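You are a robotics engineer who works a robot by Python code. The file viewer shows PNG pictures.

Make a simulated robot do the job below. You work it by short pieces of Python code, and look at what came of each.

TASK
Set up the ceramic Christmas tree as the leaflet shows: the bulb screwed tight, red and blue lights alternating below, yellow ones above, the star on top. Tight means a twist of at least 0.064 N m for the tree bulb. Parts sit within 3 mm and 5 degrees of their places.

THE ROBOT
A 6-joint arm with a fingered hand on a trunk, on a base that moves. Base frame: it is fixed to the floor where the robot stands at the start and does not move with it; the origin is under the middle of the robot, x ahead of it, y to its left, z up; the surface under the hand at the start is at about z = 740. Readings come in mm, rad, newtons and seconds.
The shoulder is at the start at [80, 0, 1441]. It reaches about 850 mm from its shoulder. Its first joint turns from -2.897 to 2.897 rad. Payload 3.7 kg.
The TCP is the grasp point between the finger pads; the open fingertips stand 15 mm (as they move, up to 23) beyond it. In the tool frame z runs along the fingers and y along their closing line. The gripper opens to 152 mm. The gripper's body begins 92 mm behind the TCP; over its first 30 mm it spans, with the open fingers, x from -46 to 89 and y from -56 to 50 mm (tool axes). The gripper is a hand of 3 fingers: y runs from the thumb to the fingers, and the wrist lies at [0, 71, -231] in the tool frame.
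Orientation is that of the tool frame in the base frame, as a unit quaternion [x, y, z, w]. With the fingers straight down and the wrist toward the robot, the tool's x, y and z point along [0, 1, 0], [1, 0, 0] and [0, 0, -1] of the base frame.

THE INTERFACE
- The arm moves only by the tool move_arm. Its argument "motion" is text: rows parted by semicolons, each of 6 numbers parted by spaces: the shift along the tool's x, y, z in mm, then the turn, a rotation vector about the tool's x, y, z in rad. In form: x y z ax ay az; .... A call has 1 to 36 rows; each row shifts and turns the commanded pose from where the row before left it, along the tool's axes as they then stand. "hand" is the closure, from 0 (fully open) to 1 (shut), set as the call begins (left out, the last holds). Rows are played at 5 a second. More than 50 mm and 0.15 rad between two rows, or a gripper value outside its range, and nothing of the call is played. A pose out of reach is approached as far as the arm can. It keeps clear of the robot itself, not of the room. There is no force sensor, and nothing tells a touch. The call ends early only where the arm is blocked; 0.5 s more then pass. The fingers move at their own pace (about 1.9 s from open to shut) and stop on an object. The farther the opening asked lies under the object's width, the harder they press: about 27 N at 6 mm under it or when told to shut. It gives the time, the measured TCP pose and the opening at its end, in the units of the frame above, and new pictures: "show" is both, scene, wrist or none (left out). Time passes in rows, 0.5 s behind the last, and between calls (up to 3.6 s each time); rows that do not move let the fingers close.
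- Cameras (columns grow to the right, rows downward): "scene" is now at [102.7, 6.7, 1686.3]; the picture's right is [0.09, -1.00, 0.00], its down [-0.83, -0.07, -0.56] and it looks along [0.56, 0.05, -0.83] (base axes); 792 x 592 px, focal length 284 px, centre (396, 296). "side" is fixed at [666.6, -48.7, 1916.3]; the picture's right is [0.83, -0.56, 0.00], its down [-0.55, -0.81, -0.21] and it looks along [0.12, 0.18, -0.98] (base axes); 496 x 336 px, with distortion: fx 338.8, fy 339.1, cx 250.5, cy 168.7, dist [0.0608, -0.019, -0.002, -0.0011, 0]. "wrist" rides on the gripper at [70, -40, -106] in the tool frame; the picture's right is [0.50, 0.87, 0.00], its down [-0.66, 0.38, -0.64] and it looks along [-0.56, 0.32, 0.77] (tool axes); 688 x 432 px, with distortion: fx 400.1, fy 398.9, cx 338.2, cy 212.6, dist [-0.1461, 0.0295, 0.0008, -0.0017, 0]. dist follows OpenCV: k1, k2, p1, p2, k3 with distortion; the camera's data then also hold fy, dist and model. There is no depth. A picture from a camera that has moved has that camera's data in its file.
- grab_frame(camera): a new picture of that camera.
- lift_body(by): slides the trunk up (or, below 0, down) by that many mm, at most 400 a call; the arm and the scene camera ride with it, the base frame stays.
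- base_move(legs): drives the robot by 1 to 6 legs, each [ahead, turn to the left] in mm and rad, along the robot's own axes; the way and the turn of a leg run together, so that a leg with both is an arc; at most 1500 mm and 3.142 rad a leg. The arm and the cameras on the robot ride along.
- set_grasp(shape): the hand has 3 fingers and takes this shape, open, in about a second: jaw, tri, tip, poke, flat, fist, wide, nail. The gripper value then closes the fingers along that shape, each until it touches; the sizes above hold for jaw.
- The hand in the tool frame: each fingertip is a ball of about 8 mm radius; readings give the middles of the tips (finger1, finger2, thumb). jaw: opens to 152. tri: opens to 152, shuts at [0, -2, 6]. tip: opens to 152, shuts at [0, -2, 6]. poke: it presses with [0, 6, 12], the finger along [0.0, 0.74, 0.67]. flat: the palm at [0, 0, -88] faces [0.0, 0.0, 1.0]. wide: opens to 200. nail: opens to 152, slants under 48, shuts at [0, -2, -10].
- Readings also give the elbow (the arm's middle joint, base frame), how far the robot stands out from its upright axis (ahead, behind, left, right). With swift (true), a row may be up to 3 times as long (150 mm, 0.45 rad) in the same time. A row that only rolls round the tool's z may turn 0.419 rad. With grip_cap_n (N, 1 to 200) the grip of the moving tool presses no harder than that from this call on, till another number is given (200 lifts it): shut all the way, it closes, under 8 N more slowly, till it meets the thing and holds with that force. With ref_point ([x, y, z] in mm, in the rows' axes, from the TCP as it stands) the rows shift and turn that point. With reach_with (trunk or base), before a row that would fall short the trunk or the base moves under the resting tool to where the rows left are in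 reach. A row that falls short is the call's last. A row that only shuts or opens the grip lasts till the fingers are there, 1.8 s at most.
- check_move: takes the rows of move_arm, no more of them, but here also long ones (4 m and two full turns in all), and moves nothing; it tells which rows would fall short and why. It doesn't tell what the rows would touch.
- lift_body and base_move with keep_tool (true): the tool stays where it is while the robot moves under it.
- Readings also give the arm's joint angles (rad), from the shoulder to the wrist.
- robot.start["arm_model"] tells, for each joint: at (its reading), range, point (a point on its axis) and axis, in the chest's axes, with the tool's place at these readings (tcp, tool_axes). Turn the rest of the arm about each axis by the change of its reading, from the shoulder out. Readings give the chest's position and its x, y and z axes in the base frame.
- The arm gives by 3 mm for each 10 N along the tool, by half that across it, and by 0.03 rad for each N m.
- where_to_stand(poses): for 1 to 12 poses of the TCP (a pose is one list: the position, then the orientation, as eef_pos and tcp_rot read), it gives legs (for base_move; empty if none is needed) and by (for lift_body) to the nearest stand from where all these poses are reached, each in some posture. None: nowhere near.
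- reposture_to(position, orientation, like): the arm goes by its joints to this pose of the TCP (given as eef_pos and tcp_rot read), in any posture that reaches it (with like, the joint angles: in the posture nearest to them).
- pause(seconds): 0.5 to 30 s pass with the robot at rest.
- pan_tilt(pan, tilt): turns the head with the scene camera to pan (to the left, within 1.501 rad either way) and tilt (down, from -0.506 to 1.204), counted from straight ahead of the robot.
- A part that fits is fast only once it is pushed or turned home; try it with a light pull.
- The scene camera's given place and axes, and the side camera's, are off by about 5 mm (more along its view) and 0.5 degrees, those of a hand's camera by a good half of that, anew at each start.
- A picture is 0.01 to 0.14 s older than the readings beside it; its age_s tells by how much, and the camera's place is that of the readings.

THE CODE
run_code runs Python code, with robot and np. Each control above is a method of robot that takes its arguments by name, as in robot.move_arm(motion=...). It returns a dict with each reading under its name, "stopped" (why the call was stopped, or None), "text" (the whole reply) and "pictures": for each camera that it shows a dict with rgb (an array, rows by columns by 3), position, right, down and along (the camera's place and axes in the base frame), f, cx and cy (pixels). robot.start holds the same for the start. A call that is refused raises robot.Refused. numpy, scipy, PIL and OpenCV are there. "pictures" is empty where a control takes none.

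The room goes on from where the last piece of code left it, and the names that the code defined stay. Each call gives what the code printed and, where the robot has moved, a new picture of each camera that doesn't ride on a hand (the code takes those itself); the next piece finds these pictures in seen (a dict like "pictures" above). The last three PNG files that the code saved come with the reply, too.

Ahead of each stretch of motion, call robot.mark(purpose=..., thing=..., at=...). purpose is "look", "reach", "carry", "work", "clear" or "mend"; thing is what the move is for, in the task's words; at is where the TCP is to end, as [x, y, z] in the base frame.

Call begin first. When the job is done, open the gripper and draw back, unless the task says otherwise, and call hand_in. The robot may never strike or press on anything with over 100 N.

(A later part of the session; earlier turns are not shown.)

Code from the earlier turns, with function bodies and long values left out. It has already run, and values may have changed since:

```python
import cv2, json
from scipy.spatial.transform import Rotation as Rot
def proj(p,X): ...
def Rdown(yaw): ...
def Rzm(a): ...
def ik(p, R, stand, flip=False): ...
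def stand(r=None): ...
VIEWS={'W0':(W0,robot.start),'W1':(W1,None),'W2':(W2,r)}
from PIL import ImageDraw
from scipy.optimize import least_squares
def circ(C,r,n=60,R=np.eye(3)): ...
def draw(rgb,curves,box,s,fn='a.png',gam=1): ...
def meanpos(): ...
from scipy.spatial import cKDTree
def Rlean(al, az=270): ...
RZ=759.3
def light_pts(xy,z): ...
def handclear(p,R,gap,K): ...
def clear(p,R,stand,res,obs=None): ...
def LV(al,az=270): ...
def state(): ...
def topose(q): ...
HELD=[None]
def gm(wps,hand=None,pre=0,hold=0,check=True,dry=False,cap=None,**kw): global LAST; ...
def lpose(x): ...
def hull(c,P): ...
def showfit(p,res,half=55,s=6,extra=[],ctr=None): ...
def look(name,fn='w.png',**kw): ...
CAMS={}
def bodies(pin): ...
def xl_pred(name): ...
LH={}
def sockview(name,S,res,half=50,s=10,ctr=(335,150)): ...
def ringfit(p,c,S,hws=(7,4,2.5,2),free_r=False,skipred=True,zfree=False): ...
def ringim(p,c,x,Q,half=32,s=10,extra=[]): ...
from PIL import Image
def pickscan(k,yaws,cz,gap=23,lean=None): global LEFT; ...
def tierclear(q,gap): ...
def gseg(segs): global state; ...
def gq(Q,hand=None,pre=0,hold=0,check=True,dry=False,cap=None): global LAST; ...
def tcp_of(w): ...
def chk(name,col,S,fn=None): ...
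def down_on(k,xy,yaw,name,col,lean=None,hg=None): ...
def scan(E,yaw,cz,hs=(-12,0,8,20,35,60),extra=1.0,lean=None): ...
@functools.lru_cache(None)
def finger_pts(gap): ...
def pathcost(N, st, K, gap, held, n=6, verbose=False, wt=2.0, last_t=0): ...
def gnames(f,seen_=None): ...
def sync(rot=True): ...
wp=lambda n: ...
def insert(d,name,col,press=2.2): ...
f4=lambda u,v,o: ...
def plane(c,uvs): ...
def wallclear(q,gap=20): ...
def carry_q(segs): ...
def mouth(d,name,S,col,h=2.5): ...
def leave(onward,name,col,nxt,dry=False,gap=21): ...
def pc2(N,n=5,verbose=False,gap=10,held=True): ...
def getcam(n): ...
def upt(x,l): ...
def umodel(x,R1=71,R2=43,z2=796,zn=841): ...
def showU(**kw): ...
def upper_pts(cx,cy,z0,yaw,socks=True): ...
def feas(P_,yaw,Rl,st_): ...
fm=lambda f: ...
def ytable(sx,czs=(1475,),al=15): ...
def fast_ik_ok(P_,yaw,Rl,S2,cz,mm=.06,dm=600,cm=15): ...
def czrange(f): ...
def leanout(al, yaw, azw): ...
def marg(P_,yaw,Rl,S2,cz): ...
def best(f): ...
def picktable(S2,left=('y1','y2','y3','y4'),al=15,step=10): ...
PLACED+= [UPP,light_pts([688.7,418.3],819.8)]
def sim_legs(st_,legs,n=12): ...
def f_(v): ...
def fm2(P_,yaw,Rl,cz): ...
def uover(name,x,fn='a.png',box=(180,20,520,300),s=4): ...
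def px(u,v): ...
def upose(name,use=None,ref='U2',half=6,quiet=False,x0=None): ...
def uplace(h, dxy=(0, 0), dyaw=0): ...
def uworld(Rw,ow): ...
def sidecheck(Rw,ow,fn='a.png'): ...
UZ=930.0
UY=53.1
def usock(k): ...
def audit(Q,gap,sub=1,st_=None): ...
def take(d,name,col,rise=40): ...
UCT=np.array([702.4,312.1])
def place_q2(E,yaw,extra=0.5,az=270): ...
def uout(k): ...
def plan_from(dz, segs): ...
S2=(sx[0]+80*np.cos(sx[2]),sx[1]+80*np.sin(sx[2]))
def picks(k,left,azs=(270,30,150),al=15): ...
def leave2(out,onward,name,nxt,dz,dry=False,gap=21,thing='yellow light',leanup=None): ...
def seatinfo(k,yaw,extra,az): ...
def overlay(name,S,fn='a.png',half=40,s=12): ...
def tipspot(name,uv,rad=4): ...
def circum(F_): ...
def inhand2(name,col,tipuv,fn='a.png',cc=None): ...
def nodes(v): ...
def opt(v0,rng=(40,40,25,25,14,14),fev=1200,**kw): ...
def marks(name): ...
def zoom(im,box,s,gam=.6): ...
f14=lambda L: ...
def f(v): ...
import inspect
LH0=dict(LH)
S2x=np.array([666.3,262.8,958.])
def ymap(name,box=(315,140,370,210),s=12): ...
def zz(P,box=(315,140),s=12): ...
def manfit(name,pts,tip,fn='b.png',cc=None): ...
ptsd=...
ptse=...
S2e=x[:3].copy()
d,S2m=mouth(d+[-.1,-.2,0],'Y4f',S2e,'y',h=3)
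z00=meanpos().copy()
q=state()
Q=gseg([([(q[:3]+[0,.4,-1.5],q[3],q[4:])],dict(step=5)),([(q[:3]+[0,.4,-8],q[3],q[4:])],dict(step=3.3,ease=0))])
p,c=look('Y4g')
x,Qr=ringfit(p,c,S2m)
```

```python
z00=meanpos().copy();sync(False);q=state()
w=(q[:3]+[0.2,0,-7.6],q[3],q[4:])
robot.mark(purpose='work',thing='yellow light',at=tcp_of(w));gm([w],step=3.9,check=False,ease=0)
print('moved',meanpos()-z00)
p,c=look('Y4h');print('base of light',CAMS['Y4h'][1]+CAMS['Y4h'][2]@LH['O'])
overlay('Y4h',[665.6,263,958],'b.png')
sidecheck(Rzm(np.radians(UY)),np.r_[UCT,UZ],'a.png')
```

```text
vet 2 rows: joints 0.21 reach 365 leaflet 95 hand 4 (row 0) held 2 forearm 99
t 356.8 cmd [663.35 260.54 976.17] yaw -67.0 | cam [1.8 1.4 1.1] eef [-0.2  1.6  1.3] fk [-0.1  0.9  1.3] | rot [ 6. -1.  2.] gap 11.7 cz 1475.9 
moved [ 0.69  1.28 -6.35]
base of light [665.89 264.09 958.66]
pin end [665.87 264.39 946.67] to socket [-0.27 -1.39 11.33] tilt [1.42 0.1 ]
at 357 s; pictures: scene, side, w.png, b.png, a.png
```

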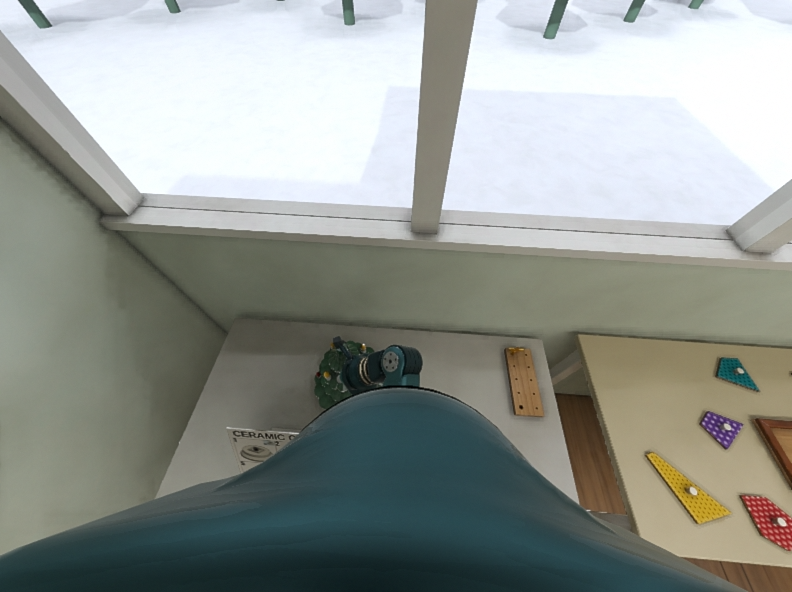

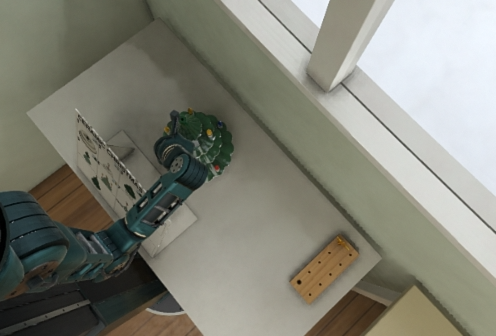

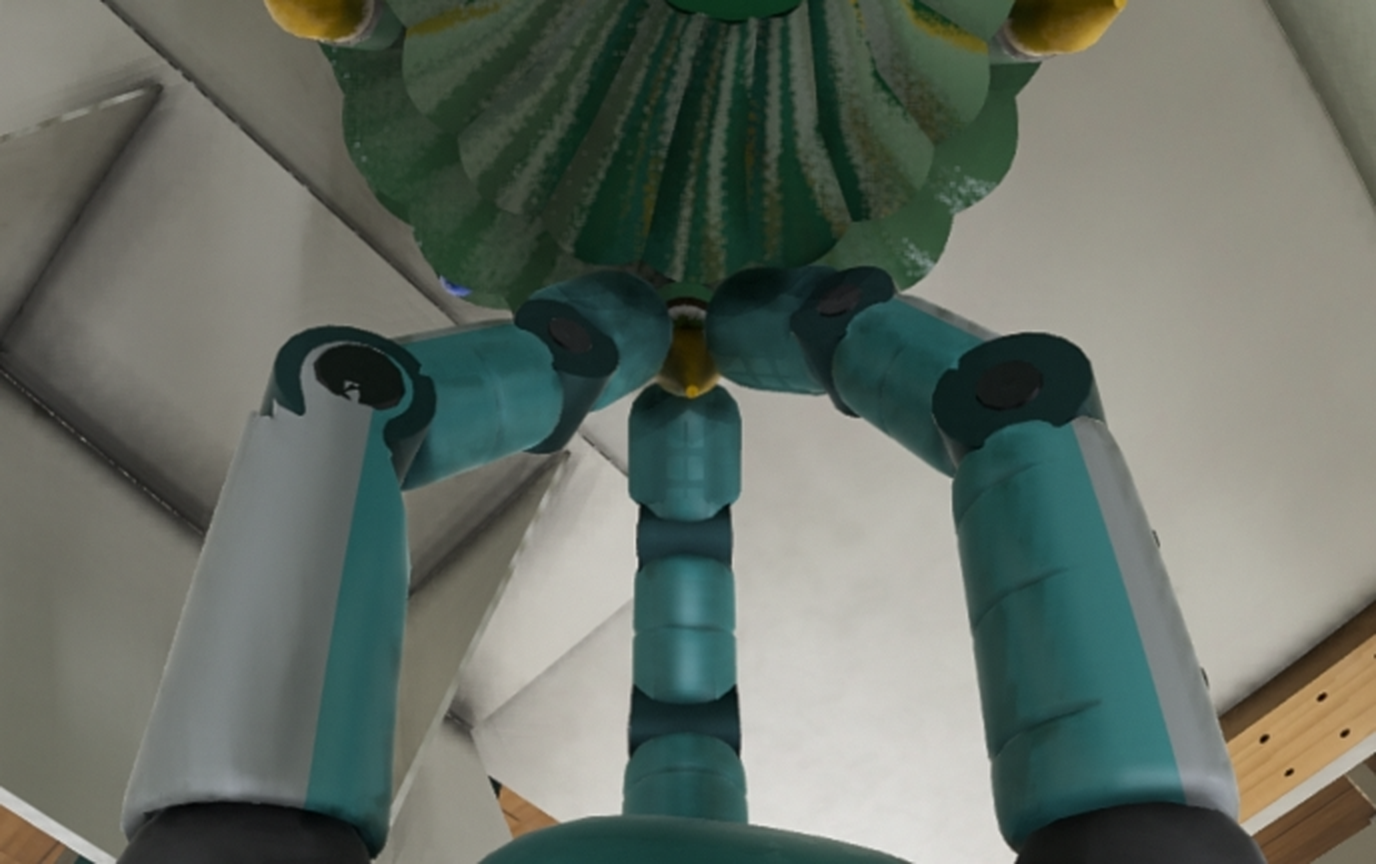

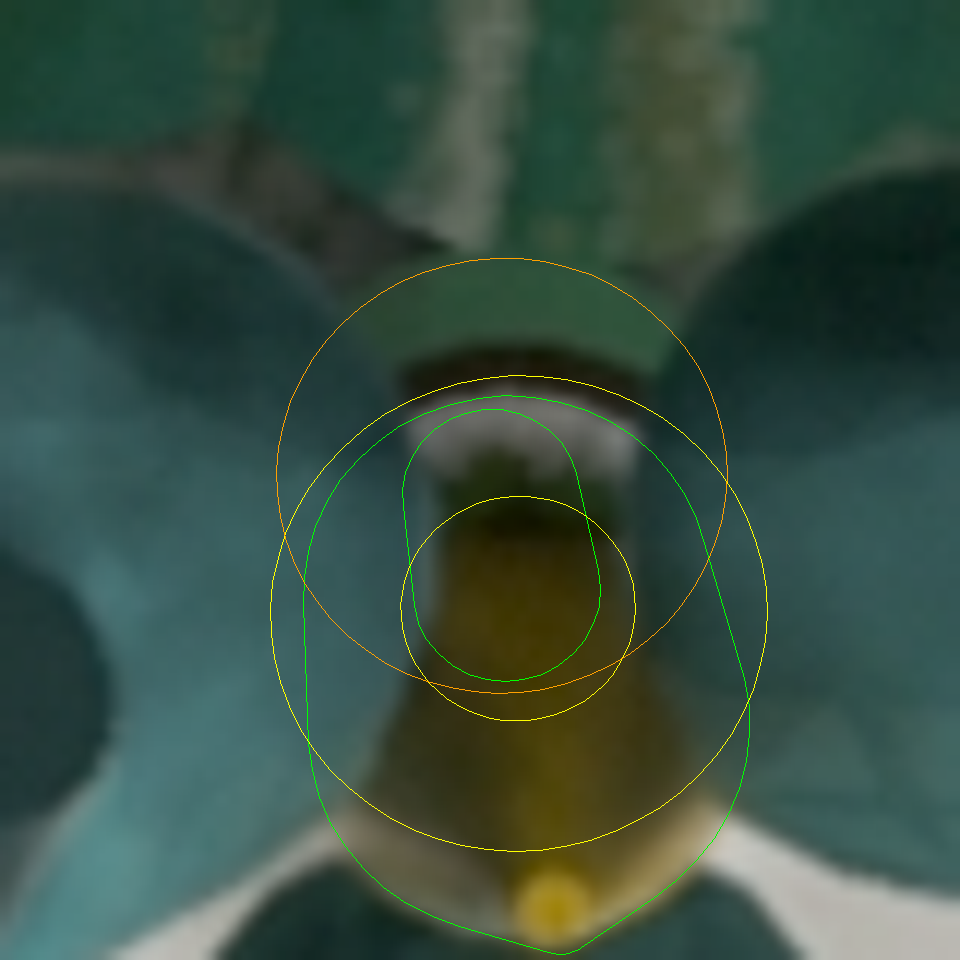

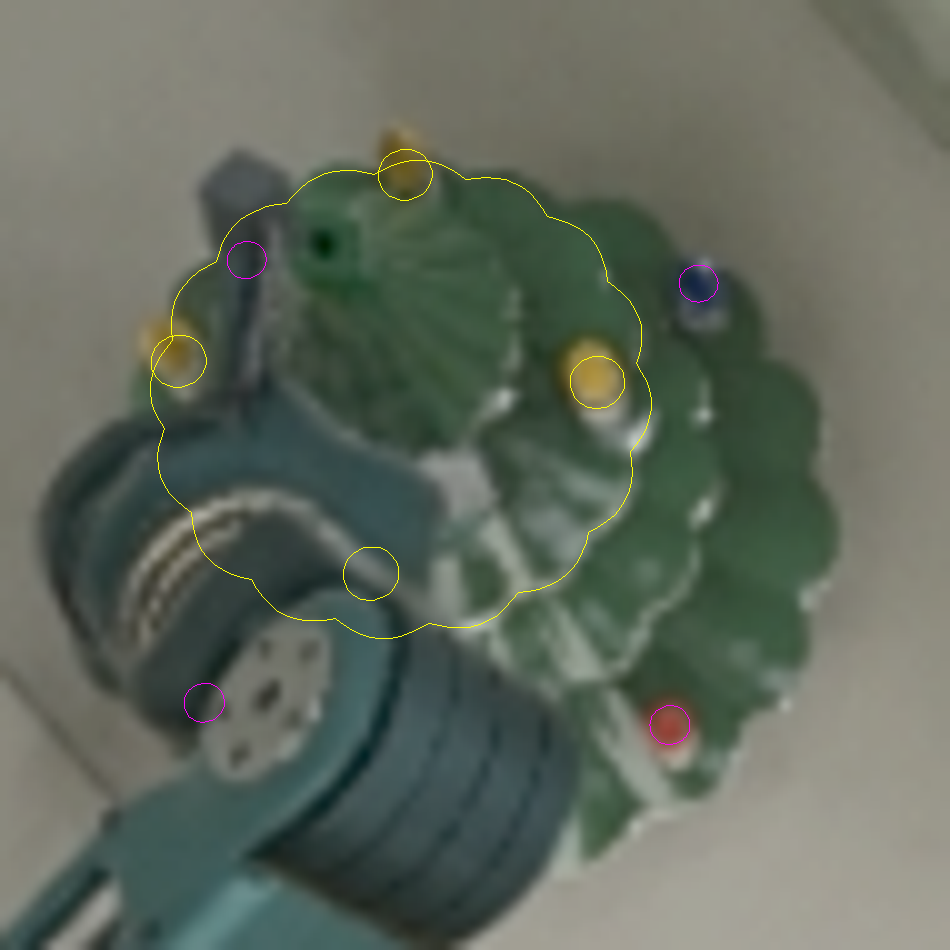

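```python
HELD[0]=None;PLACED.append(light_pts([665.9,263.4],958))
SC=np.array([917.4,-218.4,792.])
tiles=[];names=[]
for n in CAMS:
    c=CAMS[n][0]
    dpt=(SC-c['position'])@c['along']
    if dpt<20 or dpt>330: continue
    uv=proj(c,SC[None])[0]
    if not(30<uv[0]<660 and 20<uv[1]<420): continue
    h=int(400*42/dpt)
    im=Image.fromarray(VIEWS[n][0]['rgb']).crop((int(uv[0]-h),int(uv[1]-h),int(uv[0]+h),int(uv[1]+h))).resize((280,280),Image.LANCZOS)
    ImageDraw.Draw(im).text((4,4),n+' %.0f'%dpt,fill=(255,0,0));tiles.append(np.array(im));names.append(n)
print(names)
while len(tiles)%5: tiles.append(np.zeros_like(tiles[0]))
M=np.vstack([np.hstack(tiles[i:i+5]) for i in range(0,len(tiles),5)])
Image.fromarray(M[:1120]).save('a.png')
if len(M)>1120: Image.fromarray(M[1120:]).save('b.png')
```

```text
['R0a', 'R0b', 'R0c', 'R0d', 'B1a', 'B1b', 'B1c', 'B3a', 'B3b', 'B3c', 'B3d', 'R2a', 'R2b', 'R2c', 'Y2a', 'Y2b', 'Y2c', 'Y3a', 'Y3b', 'Y3c', 'Y4a', 'Y4b', 'Y4c']
at 357 s; pictures: a.png, b.png
```

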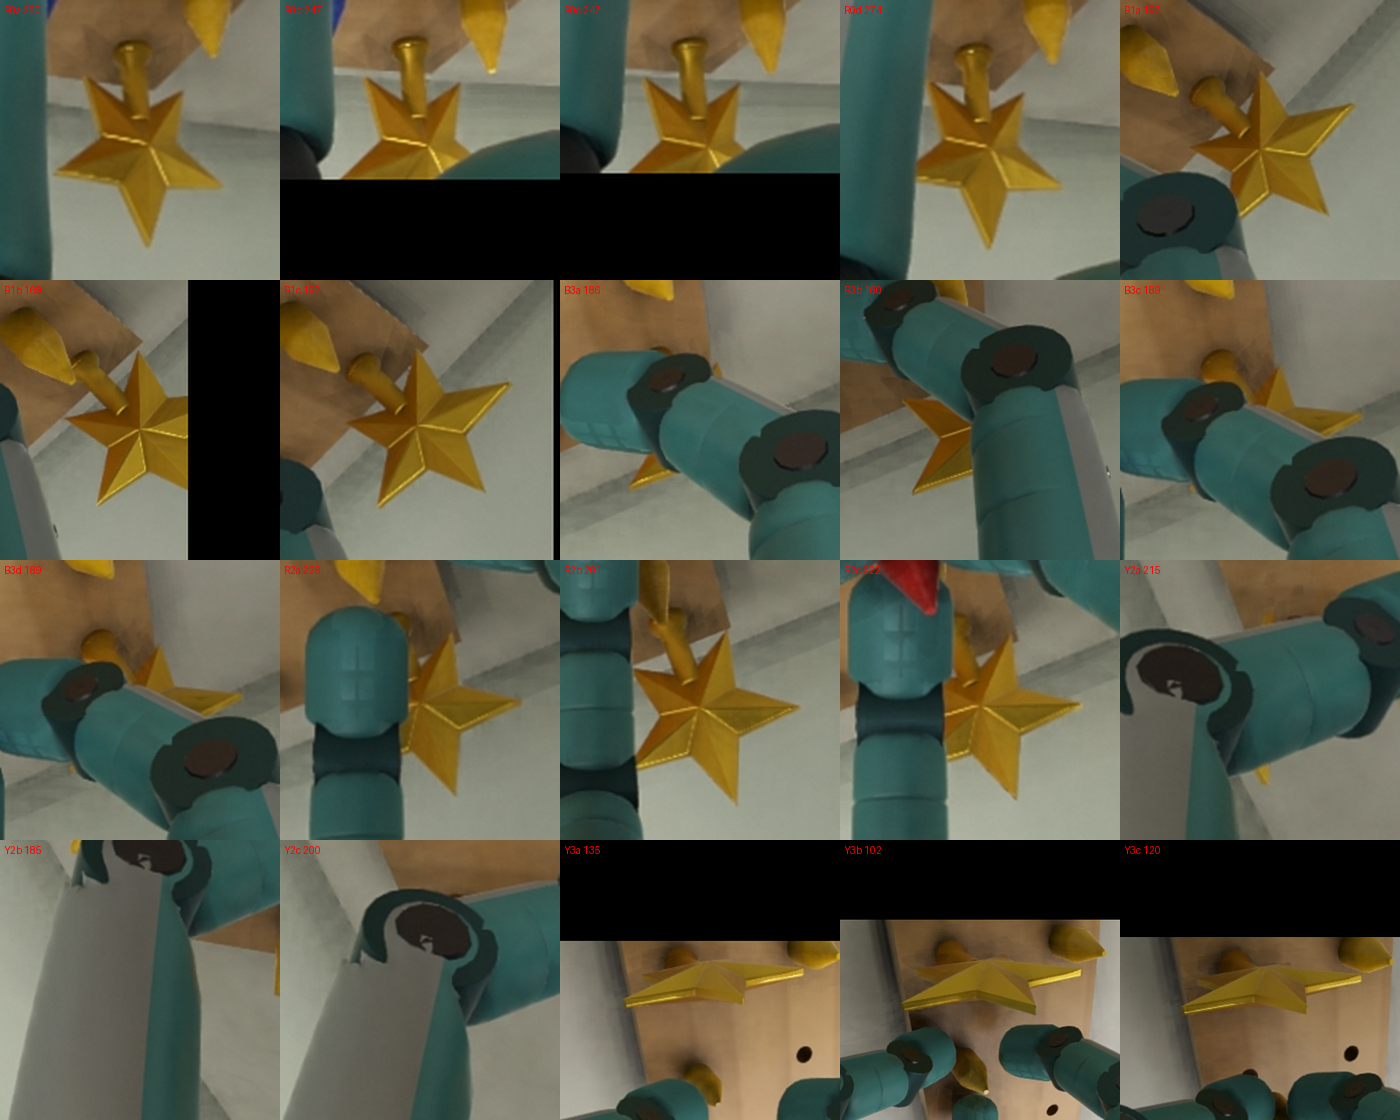

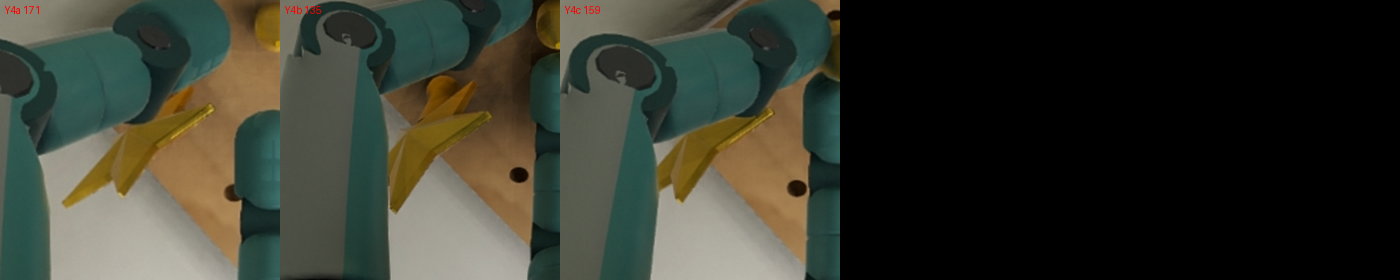

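```python
BOX={}
def starcrop(n,half=None,out=700,ctr=None):
    c=CAMS[n][0];dpt=(SC-c['position'])@c['along'];uv=proj(c,SC[None])[0] if ctr is None else ctr;h=half or int(400*38/dpt)
    b=(int(uv[0]-h),int(uv[1]-h),int(uv[0]-h)+2*h,int(uv[1]-h)+2*h);BOX[n]=(b,out/(2*h))
    return np.array(Image.fromarray(VIEWS[n][0]['rgb']).crop(b).resize((out,out),Image.LANCZOS))
Image.fromarray(np.hstack([starcrop('B1c'),starcrop('R0a')])).save('a.png')
Image.fromarray(np.hstack([starcrop('Y3c'),starcrop('Y4a')])).save('b.png')
Image.fromarray(np.hstack([starcrop('Y3b'),starcrop('Y4b')])).save('w.png')
print(BOX)
```

```text
{'B1c': ((527, 65, 683, 221), 4.487179487179487), 'R0a': ((173, 295, 281, 403), 6.481481481481482), 'Y3c': ((197, -83, 449, 169), 2.7777777777777777), 'Y4a': ((161, 139, 337, 315), 3.977272727272727), 'Y3b': ((199, -78, 497, 220), 2.348993288590604), 'Y4b': ((105, 167, 329, 391), 3.125)}
at 357 s; pictures: a.png, b.png, w.png
```

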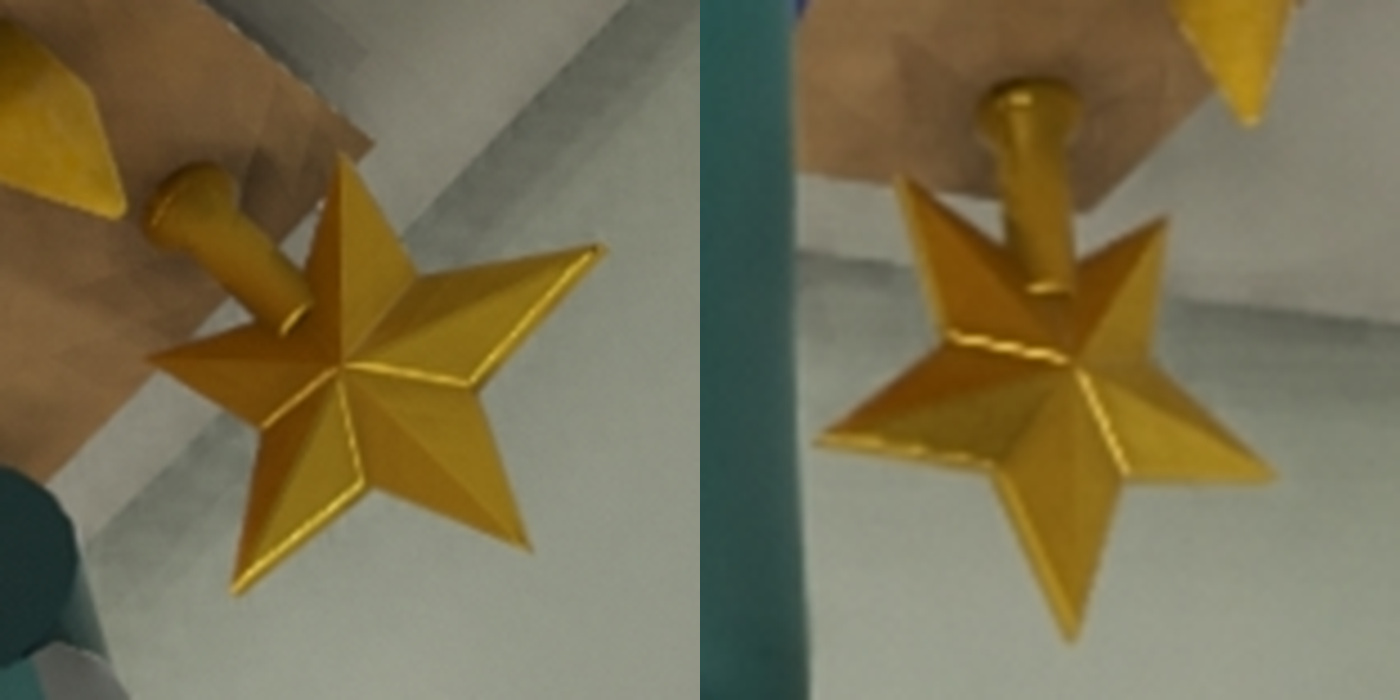

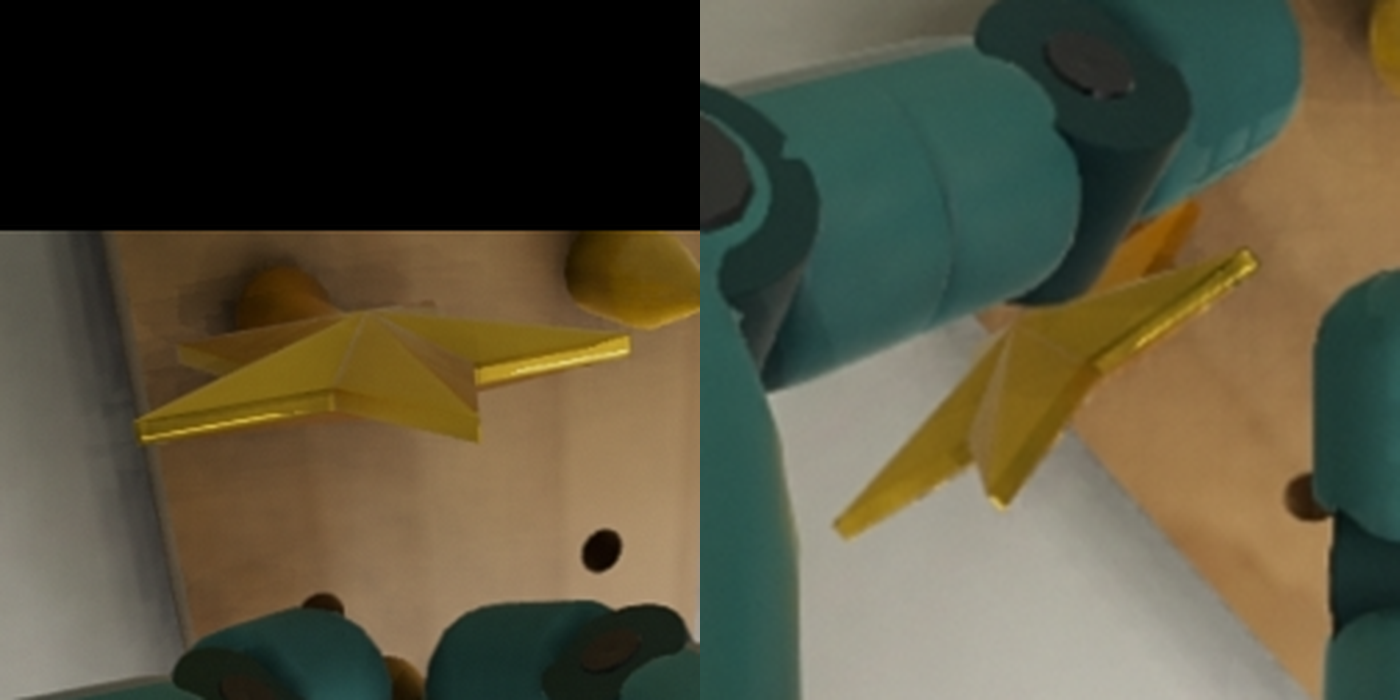

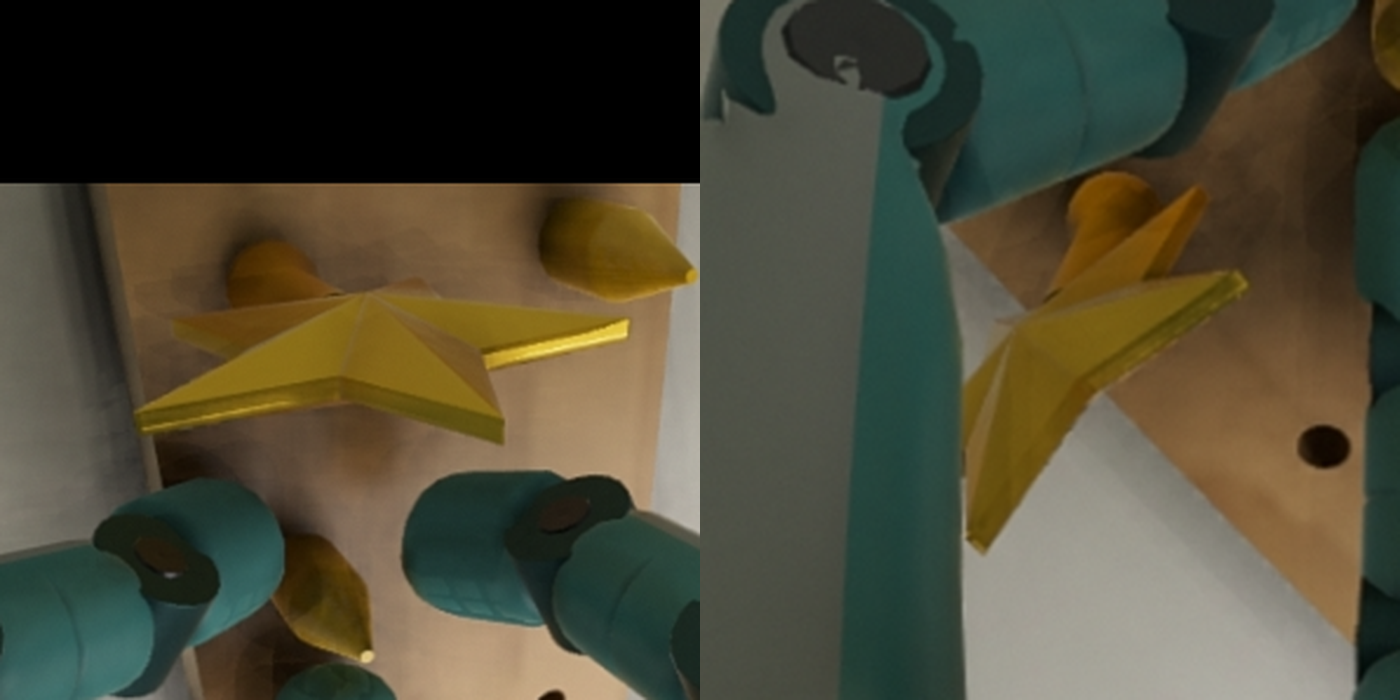

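```python
def spx(n,P,right=False):
    b,s=BOX[n];P=np.array(P,float)-([700,0] if right else 0);return (P+.5)/s-.5+b[:2]
def starpts(Ro,ri,h,e):
    # local: x normal (far +), y along the plane, z up; origin at the star's centre
    P={}
    for k in range(10):
        a=np.radians(36*k);r_=Ro if k%2==0 else ri
        for s_,nm in ((-1,'n'),(1,'f'),(0,'m')): P[nm+str(k)]=np.array([s_*e,r_*np.sin(a),r_*np.cos(a)])
    P['an']=np.array([-h,0,0]);P['af']=np.array([h,0,0]);return P
OBS={'B1c':(False,'n',[(341,150),(605,247),(533,555),(233,597),(143,358),(417,276),(473,386),(364,485),(262,428)],(340,366)),
'R0a':(True,'n',[(897,172),(1170,215),(1280,478),(1075,648),(812,442),(945,338),(1152,357),(1125,478),(998,462)],(1075,360)),
'Y3c':(False,'f',[(136,421),(480,418),(630,337),(334,388),(177,347)],(368,311)),
'Y3b':(False,'f',[(137,410),(504,420),(629,319),(340,377),(173,320)],(368,293)),
'Y4a':(True,'f',[(1246,248),(835,523),(990,497),(1088,360)],(1015,330)),
'Y4b':(True,'f',[(1238,270),(1078,378),(968,540),(1198,185)],(1020,325))}
def smodel(v): 
    P=starpts(*v[4:8]);R_=Rzm(np.radians(v[3]))@Rot.from_rotvec(np.radians([v[8],v[9],0])).as_matrix();return {k:v[:3]+R_@p_ for k,p_ in P.items()}
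v=np.r_[917.4,-218.4,795,7,28,12,6,1,0,0]
def sres(w,corr):
    M=smodel(w[:10]);o=[]
    for i,(n,L) in enumerate(corr.items()):
        off=w[10+3*i:13+3*i]
        o+=list((proj(CAMS[n][0],np.array([M[k] for k,_ in L])+off)-np.array([u for _,u in L])).ravel()/.5)
    return np.r_[o,w[10:]/.8,(w[7]-1.1)/.1]
w=np.r_[v,np.zeros(18)]
for it in range(3):
    M=smodel(w[:10]);corr={}
    for n,(rt,side,pts,ap) in OBS.items():
        ks=[side+str(k) for k in range(10)];U=proj(CAMS[n][0],np.array([M[k] for k in ks]))
        L=[('a'+side,spx(n,ap,rt))]
        for p_ in pts:
            u=spx(n,p_,rt);L.append((ks[np.linalg.norm(U-u,axis=1).argmin()],u))
        corr[n]=L
    s_=least_squares(sres,w,args=(corr,),loss='soft_l1');w=s_.x
print(w[:10]);print(w[10:].reshape(-1,3));print({n:[k for k,_ in L] for n,L in corr.items()});print(np.abs(s_.fun[:-19]).mean()*.5,np.abs(s_.fun).max()*.5)
SW=w.copy()
def stardraw(n,M,base,off=0,out=700):
    c=CAMS[n][0];ex=[]
    for sd in 'nf':
        ex.append((proj(c,np.array([M[sd+str(k%10)] for k in range(11)])+off),(0,255,0) if sd=='n' else (0,200,255)))
    for r_,h_ in ((6,0),(6,1.5),(3.8,5),(3.8,26)): ex.append((proj(c,circ(base+[0,0,h_],r_)+off),(255,0,255)))
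    b,s=BOX[n];return np.array(draw(VIEWS[n][0]['rgb'],ex,(b[0],max(b[1],0),b[2],b[3]),int(round(s)),None,1).resize((700,700)))
M=smodel(w[:10]);base=np.r_[w[:2],RZ]
Image.fromarray(np.hstack([stardraw('B1c',M,base,w[10:13]),stardraw('R0a',M,base,w[13:16])])).save('a.png')
Image.fromarray(np.hstack([stardraw('Y3b',M,base,w[19:22]),stardraw('Y4b',M,base,w[25:28])])).save('b.png')
```

```text
[ 917.25 -219.55  795.17    7.27   28.85   12.94    5.99    1.1     0.07    0.11]
[[ 0.08 -0.11  0.59]
 [ 0.03 -0.42  1.14]
 [-1.02  0.06 -0.13]
 [ 0.62 -0.21 -1.19]
 [ 0.15  0.46 -0.24]
 [-0.12  0.24 -0.1 ]]
{'B1c': ['an', 'n4', 'n2', 'n0', 'n8', 'n6', 'n3', 'n1', 'n9', 'n7'], 'R0a': ['an', 'n6', 'n4', 'n2', 'n0', 'n8', 'n7', 'n3', 'n1', 'n9'], 'Y3c': ['af', 'f2', 'f0', 'f8', 'f1', 'f4'], 'Y3b': ['af', 'f2', 'f0', 'f8', 'f1', 'f4'], 'Y4a': ['af', 'f8', 'f2', 'f0', 'f9'], 'Y4b': ['af', 'f8', 'f9', 'f0', 'f6']}
0.3774688063292744 1.9750223944388097
at 357 s; pictures: a.png, b.png
```

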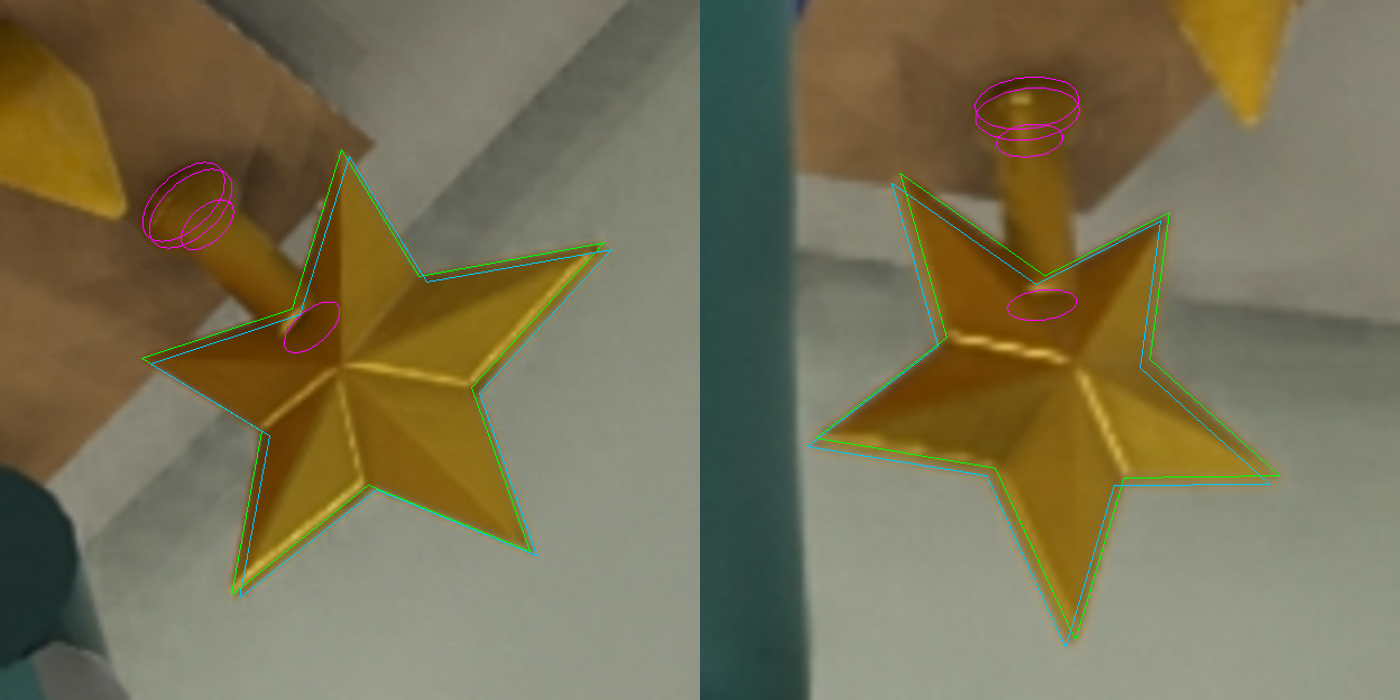

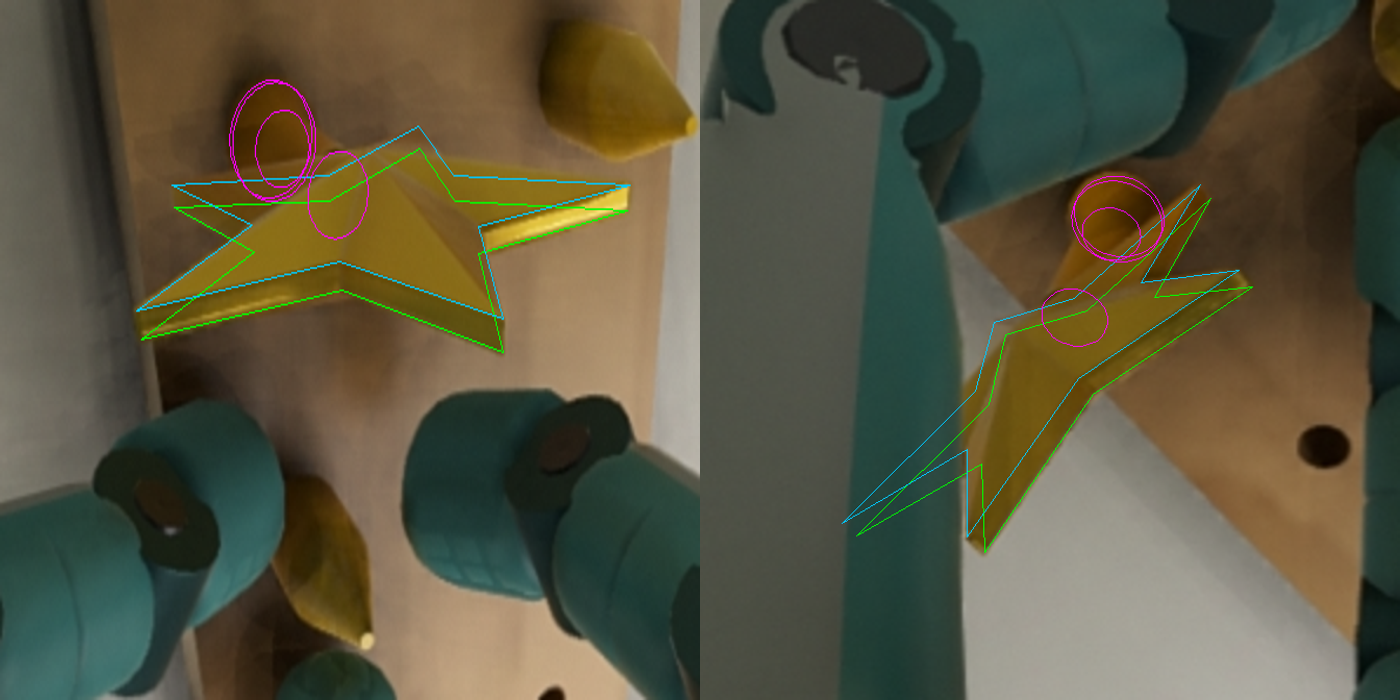

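```python
STC=SW[:3].copy();STH=SW[3]
NECK=np.r_[UCT,1058.5]
sx=stand()[:3]
def sG(C,head,yaw):
    # G for a face grasp: 3.25 mm off the mid plane toward the two fingers, 4.5 above the centre
    n=np.array([np.cos(np.radians(head)),np.sin(np.radians(head)),0]);R=Rdown(np.radians(yaw))
    ds=[(R@[np.cos(np.radians(a)),np.sin(np.radians(a)),0])@n for a in (30,150,270)];k=np.argmax(np.abs(ds))
    return C-np.sign(ds[k])*n*3.25+[0,0,4.5],(30,150,270)[k],np.round(ds[k],2)
for yaw in (-173,-113,-53,7):
    print(yaw,sG(STC,STH,yaw))
    Gp=sG(NECK+[0,0,36],STH,yaw)[0];Gk=sG(STC,STH,yaw)[0]
    for al in (0,6,9,12,15,18):
        best_=[]
        for az in range(0,360,15) if al else [0]:
            m=min(marg(Gp+[0,0,h],yaw,Rlean(al,az),S2,1476) for h in (0,28))
            mk=max((min(marg(Gk+[0,0,h],yaw,Rlean(al,az),S2,cz) for h in (0,45)),cz) for cz in (1150,1200,1250,1300))
            best_.append((round(m,2),az,round(mk[0],2),mk[1],round(wallclear(np.r_[Gk,yaw,LV(al,az)],40))))
        print('  ',al,sorted(best_)[::-1][:3])
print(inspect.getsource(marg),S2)
```

```text
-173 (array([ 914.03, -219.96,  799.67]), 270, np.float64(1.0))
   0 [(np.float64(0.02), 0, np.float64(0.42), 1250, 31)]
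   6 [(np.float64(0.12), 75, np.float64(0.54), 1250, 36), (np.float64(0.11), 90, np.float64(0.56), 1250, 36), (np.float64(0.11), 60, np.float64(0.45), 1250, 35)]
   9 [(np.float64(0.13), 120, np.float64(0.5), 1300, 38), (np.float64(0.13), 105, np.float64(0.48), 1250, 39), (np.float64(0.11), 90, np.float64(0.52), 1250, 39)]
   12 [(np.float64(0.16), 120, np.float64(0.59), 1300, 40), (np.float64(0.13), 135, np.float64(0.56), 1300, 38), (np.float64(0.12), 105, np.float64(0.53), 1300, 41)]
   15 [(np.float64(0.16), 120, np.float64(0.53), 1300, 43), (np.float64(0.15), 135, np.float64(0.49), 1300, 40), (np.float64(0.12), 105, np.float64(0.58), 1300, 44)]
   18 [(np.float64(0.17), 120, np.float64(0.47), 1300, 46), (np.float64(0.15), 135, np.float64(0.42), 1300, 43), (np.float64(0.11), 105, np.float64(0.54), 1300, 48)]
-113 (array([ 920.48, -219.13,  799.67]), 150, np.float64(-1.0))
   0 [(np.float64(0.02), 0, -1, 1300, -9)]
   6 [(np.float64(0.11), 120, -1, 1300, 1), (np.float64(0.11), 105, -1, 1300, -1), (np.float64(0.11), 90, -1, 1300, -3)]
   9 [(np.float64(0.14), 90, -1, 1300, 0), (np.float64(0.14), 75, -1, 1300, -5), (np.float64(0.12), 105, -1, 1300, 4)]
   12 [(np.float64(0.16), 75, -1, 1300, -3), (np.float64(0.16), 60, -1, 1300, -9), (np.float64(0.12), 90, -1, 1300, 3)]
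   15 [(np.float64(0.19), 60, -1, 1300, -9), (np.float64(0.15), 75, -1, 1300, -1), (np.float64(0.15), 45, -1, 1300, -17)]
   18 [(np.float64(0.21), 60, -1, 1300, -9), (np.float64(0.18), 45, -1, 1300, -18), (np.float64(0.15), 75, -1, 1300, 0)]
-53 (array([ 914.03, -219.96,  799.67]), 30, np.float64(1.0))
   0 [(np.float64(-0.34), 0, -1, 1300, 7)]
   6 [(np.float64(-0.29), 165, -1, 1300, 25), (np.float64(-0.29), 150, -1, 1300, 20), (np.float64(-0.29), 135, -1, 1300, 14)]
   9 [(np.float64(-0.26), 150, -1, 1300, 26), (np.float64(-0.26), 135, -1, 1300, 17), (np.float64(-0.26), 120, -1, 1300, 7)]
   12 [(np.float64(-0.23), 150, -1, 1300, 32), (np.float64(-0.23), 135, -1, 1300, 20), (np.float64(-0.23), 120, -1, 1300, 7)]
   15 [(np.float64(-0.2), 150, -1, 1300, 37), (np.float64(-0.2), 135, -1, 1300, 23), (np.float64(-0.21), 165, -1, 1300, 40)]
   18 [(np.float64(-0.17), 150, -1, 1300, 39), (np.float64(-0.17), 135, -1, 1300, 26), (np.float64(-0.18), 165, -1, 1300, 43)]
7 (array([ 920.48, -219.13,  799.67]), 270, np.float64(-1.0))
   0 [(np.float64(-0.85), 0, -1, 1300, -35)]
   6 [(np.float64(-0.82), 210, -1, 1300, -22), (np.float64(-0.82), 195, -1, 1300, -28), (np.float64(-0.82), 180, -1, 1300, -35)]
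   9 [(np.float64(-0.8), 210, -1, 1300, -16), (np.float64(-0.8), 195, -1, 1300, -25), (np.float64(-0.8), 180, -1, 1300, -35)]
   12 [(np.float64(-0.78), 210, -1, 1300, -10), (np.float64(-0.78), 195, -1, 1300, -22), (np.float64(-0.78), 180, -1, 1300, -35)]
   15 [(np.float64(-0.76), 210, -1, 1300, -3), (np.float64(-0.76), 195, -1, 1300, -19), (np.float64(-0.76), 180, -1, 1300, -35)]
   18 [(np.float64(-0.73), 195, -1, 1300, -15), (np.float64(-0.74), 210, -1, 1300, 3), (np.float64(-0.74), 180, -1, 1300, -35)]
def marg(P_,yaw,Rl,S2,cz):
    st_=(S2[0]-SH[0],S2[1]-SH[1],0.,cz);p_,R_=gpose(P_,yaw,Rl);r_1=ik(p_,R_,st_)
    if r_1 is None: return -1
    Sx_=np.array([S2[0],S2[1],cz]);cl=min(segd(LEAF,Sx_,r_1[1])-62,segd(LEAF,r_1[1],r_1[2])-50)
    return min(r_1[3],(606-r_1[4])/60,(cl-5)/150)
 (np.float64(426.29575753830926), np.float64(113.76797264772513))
at 357 s; pictures: none, as the robot has not moved
```

```python
leanS=LV(7,92);YS=STH-180
Gk=sG(STC,STH,YS)[0];Gp=sG(NECK+[0,0,36],STH,YS)[0]
for h in (0,15,30,45):
    r1=ik(*topose(np.r_[Gp+[0,0,h],YS,leanS]),(*sx,1476));print(h,np.round(r1[0],2),round(r1[3],2),round(r1[4]))
for cz in (1225,1250,1275,1300):
    o=[]
    for h in (0,45):
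        r1=ik(*topose(np.r_[Gk+[0,0,h],YS,leanS]),(*sx,cz));o.append(None if r1 is None else (round(r1[3],2),round(r1[4]),round(clear(*topose(np.r_[Gk+[0,0,h],YS,leanS]),(*sx,cz),r1))))
    print(cz,o)
# dense star cloud for clearances
def starcloud(C,head):
    P=starpts(29,13,6,1.1);o=[]
    for k in range(10):
        for sd in 'nf':
            a,b,c_=P['a'+sd],P[sd+str(k)],P[sd+str((k+1)%10)]
            for i in range(13):
                for j in range(13-i): o.append(a+(b-a)*i/12+(c_-a)*j/12)
    o+=[p_ for h in range(-36,-11,3) for p_ in circ([0,0,h],6 if h<-34 else 4,12)]
    return np.array(o)@Rzm(np.radians(head)).T+C
STARP=starcloud(STC,STH);KS=cKDTree(STARP)
for gap in (20,24,30,36,42):
    print(gap,[round(handclear(*topose(np.r_[Gk+[0,0,h],YS,leanS]),gap,KS),1) for h in (0,10,20,30,42)],round(wallclear(np.r_[Gk,YS,leanS],gap)))
dz=1476-1270
onward=[([([668,205,1008],-84,np.array([.04,.30,0])),([760,20,1012],-122,np.array([-.08,.22,0])),(Gk+[0,0,43+dz],YS,leanS)],dict(step=45,blend=60))]
leave2(uout(2),onward,'Y4i','star',dz,dry=True)
```

```text
0 [-0.7   0.1   0.    2.38 -0.5  -1.77 -2.74] 0.18 297
15 [-0.7   0.14  0.    2.41 -0.5  -1.82 -2.77] 0.15 290
30 [-0.7   0.18  0.    2.44 -0.51 -1.88 -2.8 ] 0.12 283
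45 [-0.7   0.22  0.    2.46 -0.52 -1.94 -2.84] 0.06 277
1225 [(np.float64(0.74), 558, 71), (np.float64(0.64), 544, 77)]
1250 [(np.float64(0.8), 568, 87), (np.float64(0.7), 551, 90)]
1275 [(np.float64(0.83), 578, 105), (np.float64(0.75), 560, 105)]
1300 [(np.float64(0.69), 589, 127), (np.float64(0.81), 570, 121)]
20 [np.float64(-1.4), np.float64(1.0), np.float64(2.6), np.float64(5.3), np.float64(13.6)] 42
24 [np.float64(-0.0), np.float64(2.1), np.float64(4.6), np.float64(7.1), np.float64(15.0)] 41
30 [np.float64(2.0), np.float64(3.5), np.float64(7.6), np.float64(10.0), np.float64(17.2)] 39
36 [np.float64(4.1), np.float64(4.9), np.float64(9.9), np.float64(12.8), np.float64(19.5)] 38
42 [np.float64(6.1), np.float64(6.4), np.float64(11.0), np.float64(15.8), np.float64(21.9)] 36
vet 19 rows: joints 0.14 reach 559 leaflet 85 hand 3 (row 0) held 99 forearm 99
wall 41.91236854410459
[664. 262. 981. -67.] lean 17 j 0.20 j7 1.5 d 357 leaf 95 hand 2.6 
[ 663.  260. 1000.  -67.] lean 17 j 0.14 j7 1.6 d 341 leaf 97 hand 8.9 
[ 664.  249. 1001.  -71.] lean 17 j 0.16 j7 1.6 d 332 leaf 94 hand 8.3 
[ 666.  226. 1005.  -78.] lean 17 j 0.21 j7 1.6 d 318 leaf 90 hand 17.1 
[ 674.  199. 1007.  -85.] lean 17 j 0.23 j7 1.6 d 310 leaf 92 hand 38.4 
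[ 687.  167. 1009.  -92.] lean 16 j 0.22 j7 1.7 d 310 leaf 99 hand 64.5 
[ 704.  132. 1010.  -99.] lean 15 j 0.21 j7 1.7 d 317 leaf 111 hand 93.7 
[ 721.   98. 1010. -106.] lean 15 j 0.20 j7 1.8 d 328 leaf 112 hand 123.6 
[ 739.   63. 1011. -113.] lean 14 j 0.21 j7 1.8 d 343 leaf 99 hand 158.9 
[ 757.   28. 1013. -120.] lean 13 j 0.22 j7 1.9 d 362 leaf 88 hand 196.6 
[ 777.   -6. 1016. -128.] lean 12 j 0.24 j7 1.9 d 384 leaf 85 hand 236.2 
[ 798.  -39. 1021. -135.] lean 10 j 0.27 j7 2.0 d 409 leaf 94 hand 270.2 
[ 819.  -72. 1026. -142.] lean 8 j 0.32 j7 2.1 d 436 leaf 111 hand 249.0 
[ 840. -105. 1031. -148.] lean 6 j 0.39 j7 2.1 d 463 leaf 135 hand 231.3 
[ 861. -138. 1036. -155.] lean 5 j 0.47 j7 2.2 d 491 leaf 164 hand 218.8 
[ 882. -171. 1041. -162.] lean 5 j 0.57 j7 2.2 d 518 leaf 195 hand 212.1 
[ 903. -204. 1046. -169.] lean 6 j 0.69 j7 2.2 d 545 leaf 231 hand 211.8 
[ 911. -214. 1048. -172.] lean 7 j 0.74 j7 2.3 d 554 leaf 244 hand 213.1 
[ 914. -220. 1049. -173.] lean 7 j 0.75 j7 2.3 d 559 leaf 251 hand 213.9
at 357 s; pictures: none, as the robot has not moved
```

```python
YS=STH-120
Gk=sG(STC,STH,YS)[0];Gp=sG(NECK+[0,0,36],STH,YS)[0]
for al in (8,10,12,14,16,18):
    o=[]
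    for az in range(120,211,10):
        def mm(P,cz):
            pr=topose(np.r_[P,YS,LV(al,az)]);r1=ik(*pr,(*sx,cz))
            return -1 if r1 is None else min(r1[3],(606-r1[4])/60,(clear(*pr,(*sx,cz),r1)-5)/150)
        m=[mm(Gp+[0,0,h],1477) for h in (0,16,28)]
        mk=max((min(mm(Gk+[0,0,h],cz) for h in (0,43)),cz) for cz in range(1130,1280,15))
        o.append('%d: %.2f/%.2f/%.2f r%.2f@%d w%.0f'%(az,*m,*mk,wallclear(np.r_[Gk,YS,LV(al,az)],40)))
    print(al,' | '.join(o))
```

```text
8 120: 0.18/0.15/0.13 r-1.00@1265 w5 | 130: 0.17/0.14/0.12 r-1.00@1265 w6 | 140: 0.17/0.14/0.12 r-0.01@1130 w7 | 150: 0.18/0.15/0.12 r0.07@1130 w8 | 160: 0.18/0.15/0.10 r0.10@1145 w7 | 170: 0.19/0.13/0.08 r0.11@1160 w6 | 180: 0.18/0.11/0.06 r0.13@1160 w5 | 190: 0.15/0.09/0.04 r0.13@1175 w3 | 200: 0.13/0.07/0.02 r0.14@1175 w1 | 210: 0.11/0.04/-0.00 r0.14@1175 w-1
10 120: 0.16/0.13/0.11 r-1.00@1265 w9 | 130: 0.15/0.12/0.10 r-1.00@1265 w11 | 140: 0.15/0.12/0.10 r0.05@1130 w12 | 150: 0.16/0.13/0.10 r0.10@1145 w12 | 160: 0.16/0.13/0.11 r0.13@1160 w12 | 170: 0.18/0.15/0.10 r0.15@1175 w11 | 180: 0.19/0.13/0.07 r0.16@1190 w9 | 190: 0.17/0.10/0.05 r0.17@1190 w7 | 200: 0.14/0.07/0.02 r0.17@1190 w4 | 210: 0.11/0.04/-0.01 r0.17@1190 w1
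12 120: 0.14/0.11/0.09 r-1.00@1265 w13 | 130: 0.14/0.10/0.08 r-1.00@1265 w15 | 140: 0.14/0.10/0.08 r0.10@1130 w16 | 150: 0.14/0.11/0.08 r0.12@1160 w16 | 160: 0.15/0.12/0.09 r0.15@1175 w16 | 170: 0.16/0.13/0.11 r0.17@1190 w15 | 180: 0.18/0.14/0.09 r0.20@1205 w13 | 190: 0.18/0.11/0.06 r0.20@1205 w10 | 200: 0.14/0.07/0.02 r0.20@1220 w7 | 210: 0.11/0.04/-0.01 r0.20@1205 w3
14 120: 0.13/0.09/0.07 r-1.00@1265 w17 | 130: 0.12/0.09/0.06 r-0.01@1130 w19 | 140: 0.12/0.08/0.06 r0.10@1145 w21 | 150: 0.12/0.09/0.07 r0.13@1160 w21 | 160: 0.13/0.10/0.08 r0.18@1190 w21 | 170: 0.15/0.12/0.09 r0.20@1205 w19 | 180: 0.17/0.14/0.11 r0.23@1220 w17 | 190: 0.19/0.12/0.07 r0.23@1220 w14 | 200: 0.15/0.08/0.03 r0.24@1235 w10 | 210: 0.11/0.04/-0.01 r0.24@1235 w5
16 120: 0.11/0.08/0.05 r-1.00@1265 w21 | 130: 0.11/0.07/0.05 r0.02@1130 w23 | 140: 0.10/0.07/0.04 r0.11@1145 w25 | 150: 0.11/0.07/0.05 r0.15@1175 w26 | 160: 0.12/0.09/0.06 r0.19@1205 w25 | 170: 0.14/0.10/0.08 r0.23@1220 w23 | 180: 0.16/0.13/0.11 r0.26@1235 w21 | 190: 0.19/0.14/0.08 r0.27@1235 w17 | 200: 0.16/0.09/0.04 r0.27@1250 w12 | 210: 0.11/0.04/-0.01 r0.27@1250 w7
18 120: 0.10/0.07/0.04 r-1.00@1265 w25 | 130: 0.09/0.06/0.03 r0.04@1130 w28 | 140: 0.09/0.05/0.03 r0.12@1160 w30 | 150: 0.09/0.06/0.03 r0.17@1190 w30 | 160: 0.11/0.07/0.05 r0.21@1205 w30 | 170: 0.13/0.09/0.07 r0.24@1235 w28 | 180: 0.15/0.12/0.10 r0.27@1235 w25 | 190: 0.18/0.15/0.10 r0.30@1250 w20 | 200: 0.17/0.10/0.04 r0.30@1250 w15 | 210: 0.11/0.05/-0.00 r0.31@1250 w10
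@functools.lru_cache(None)
at 357 s; pictures: none, as the robot has not moved
```

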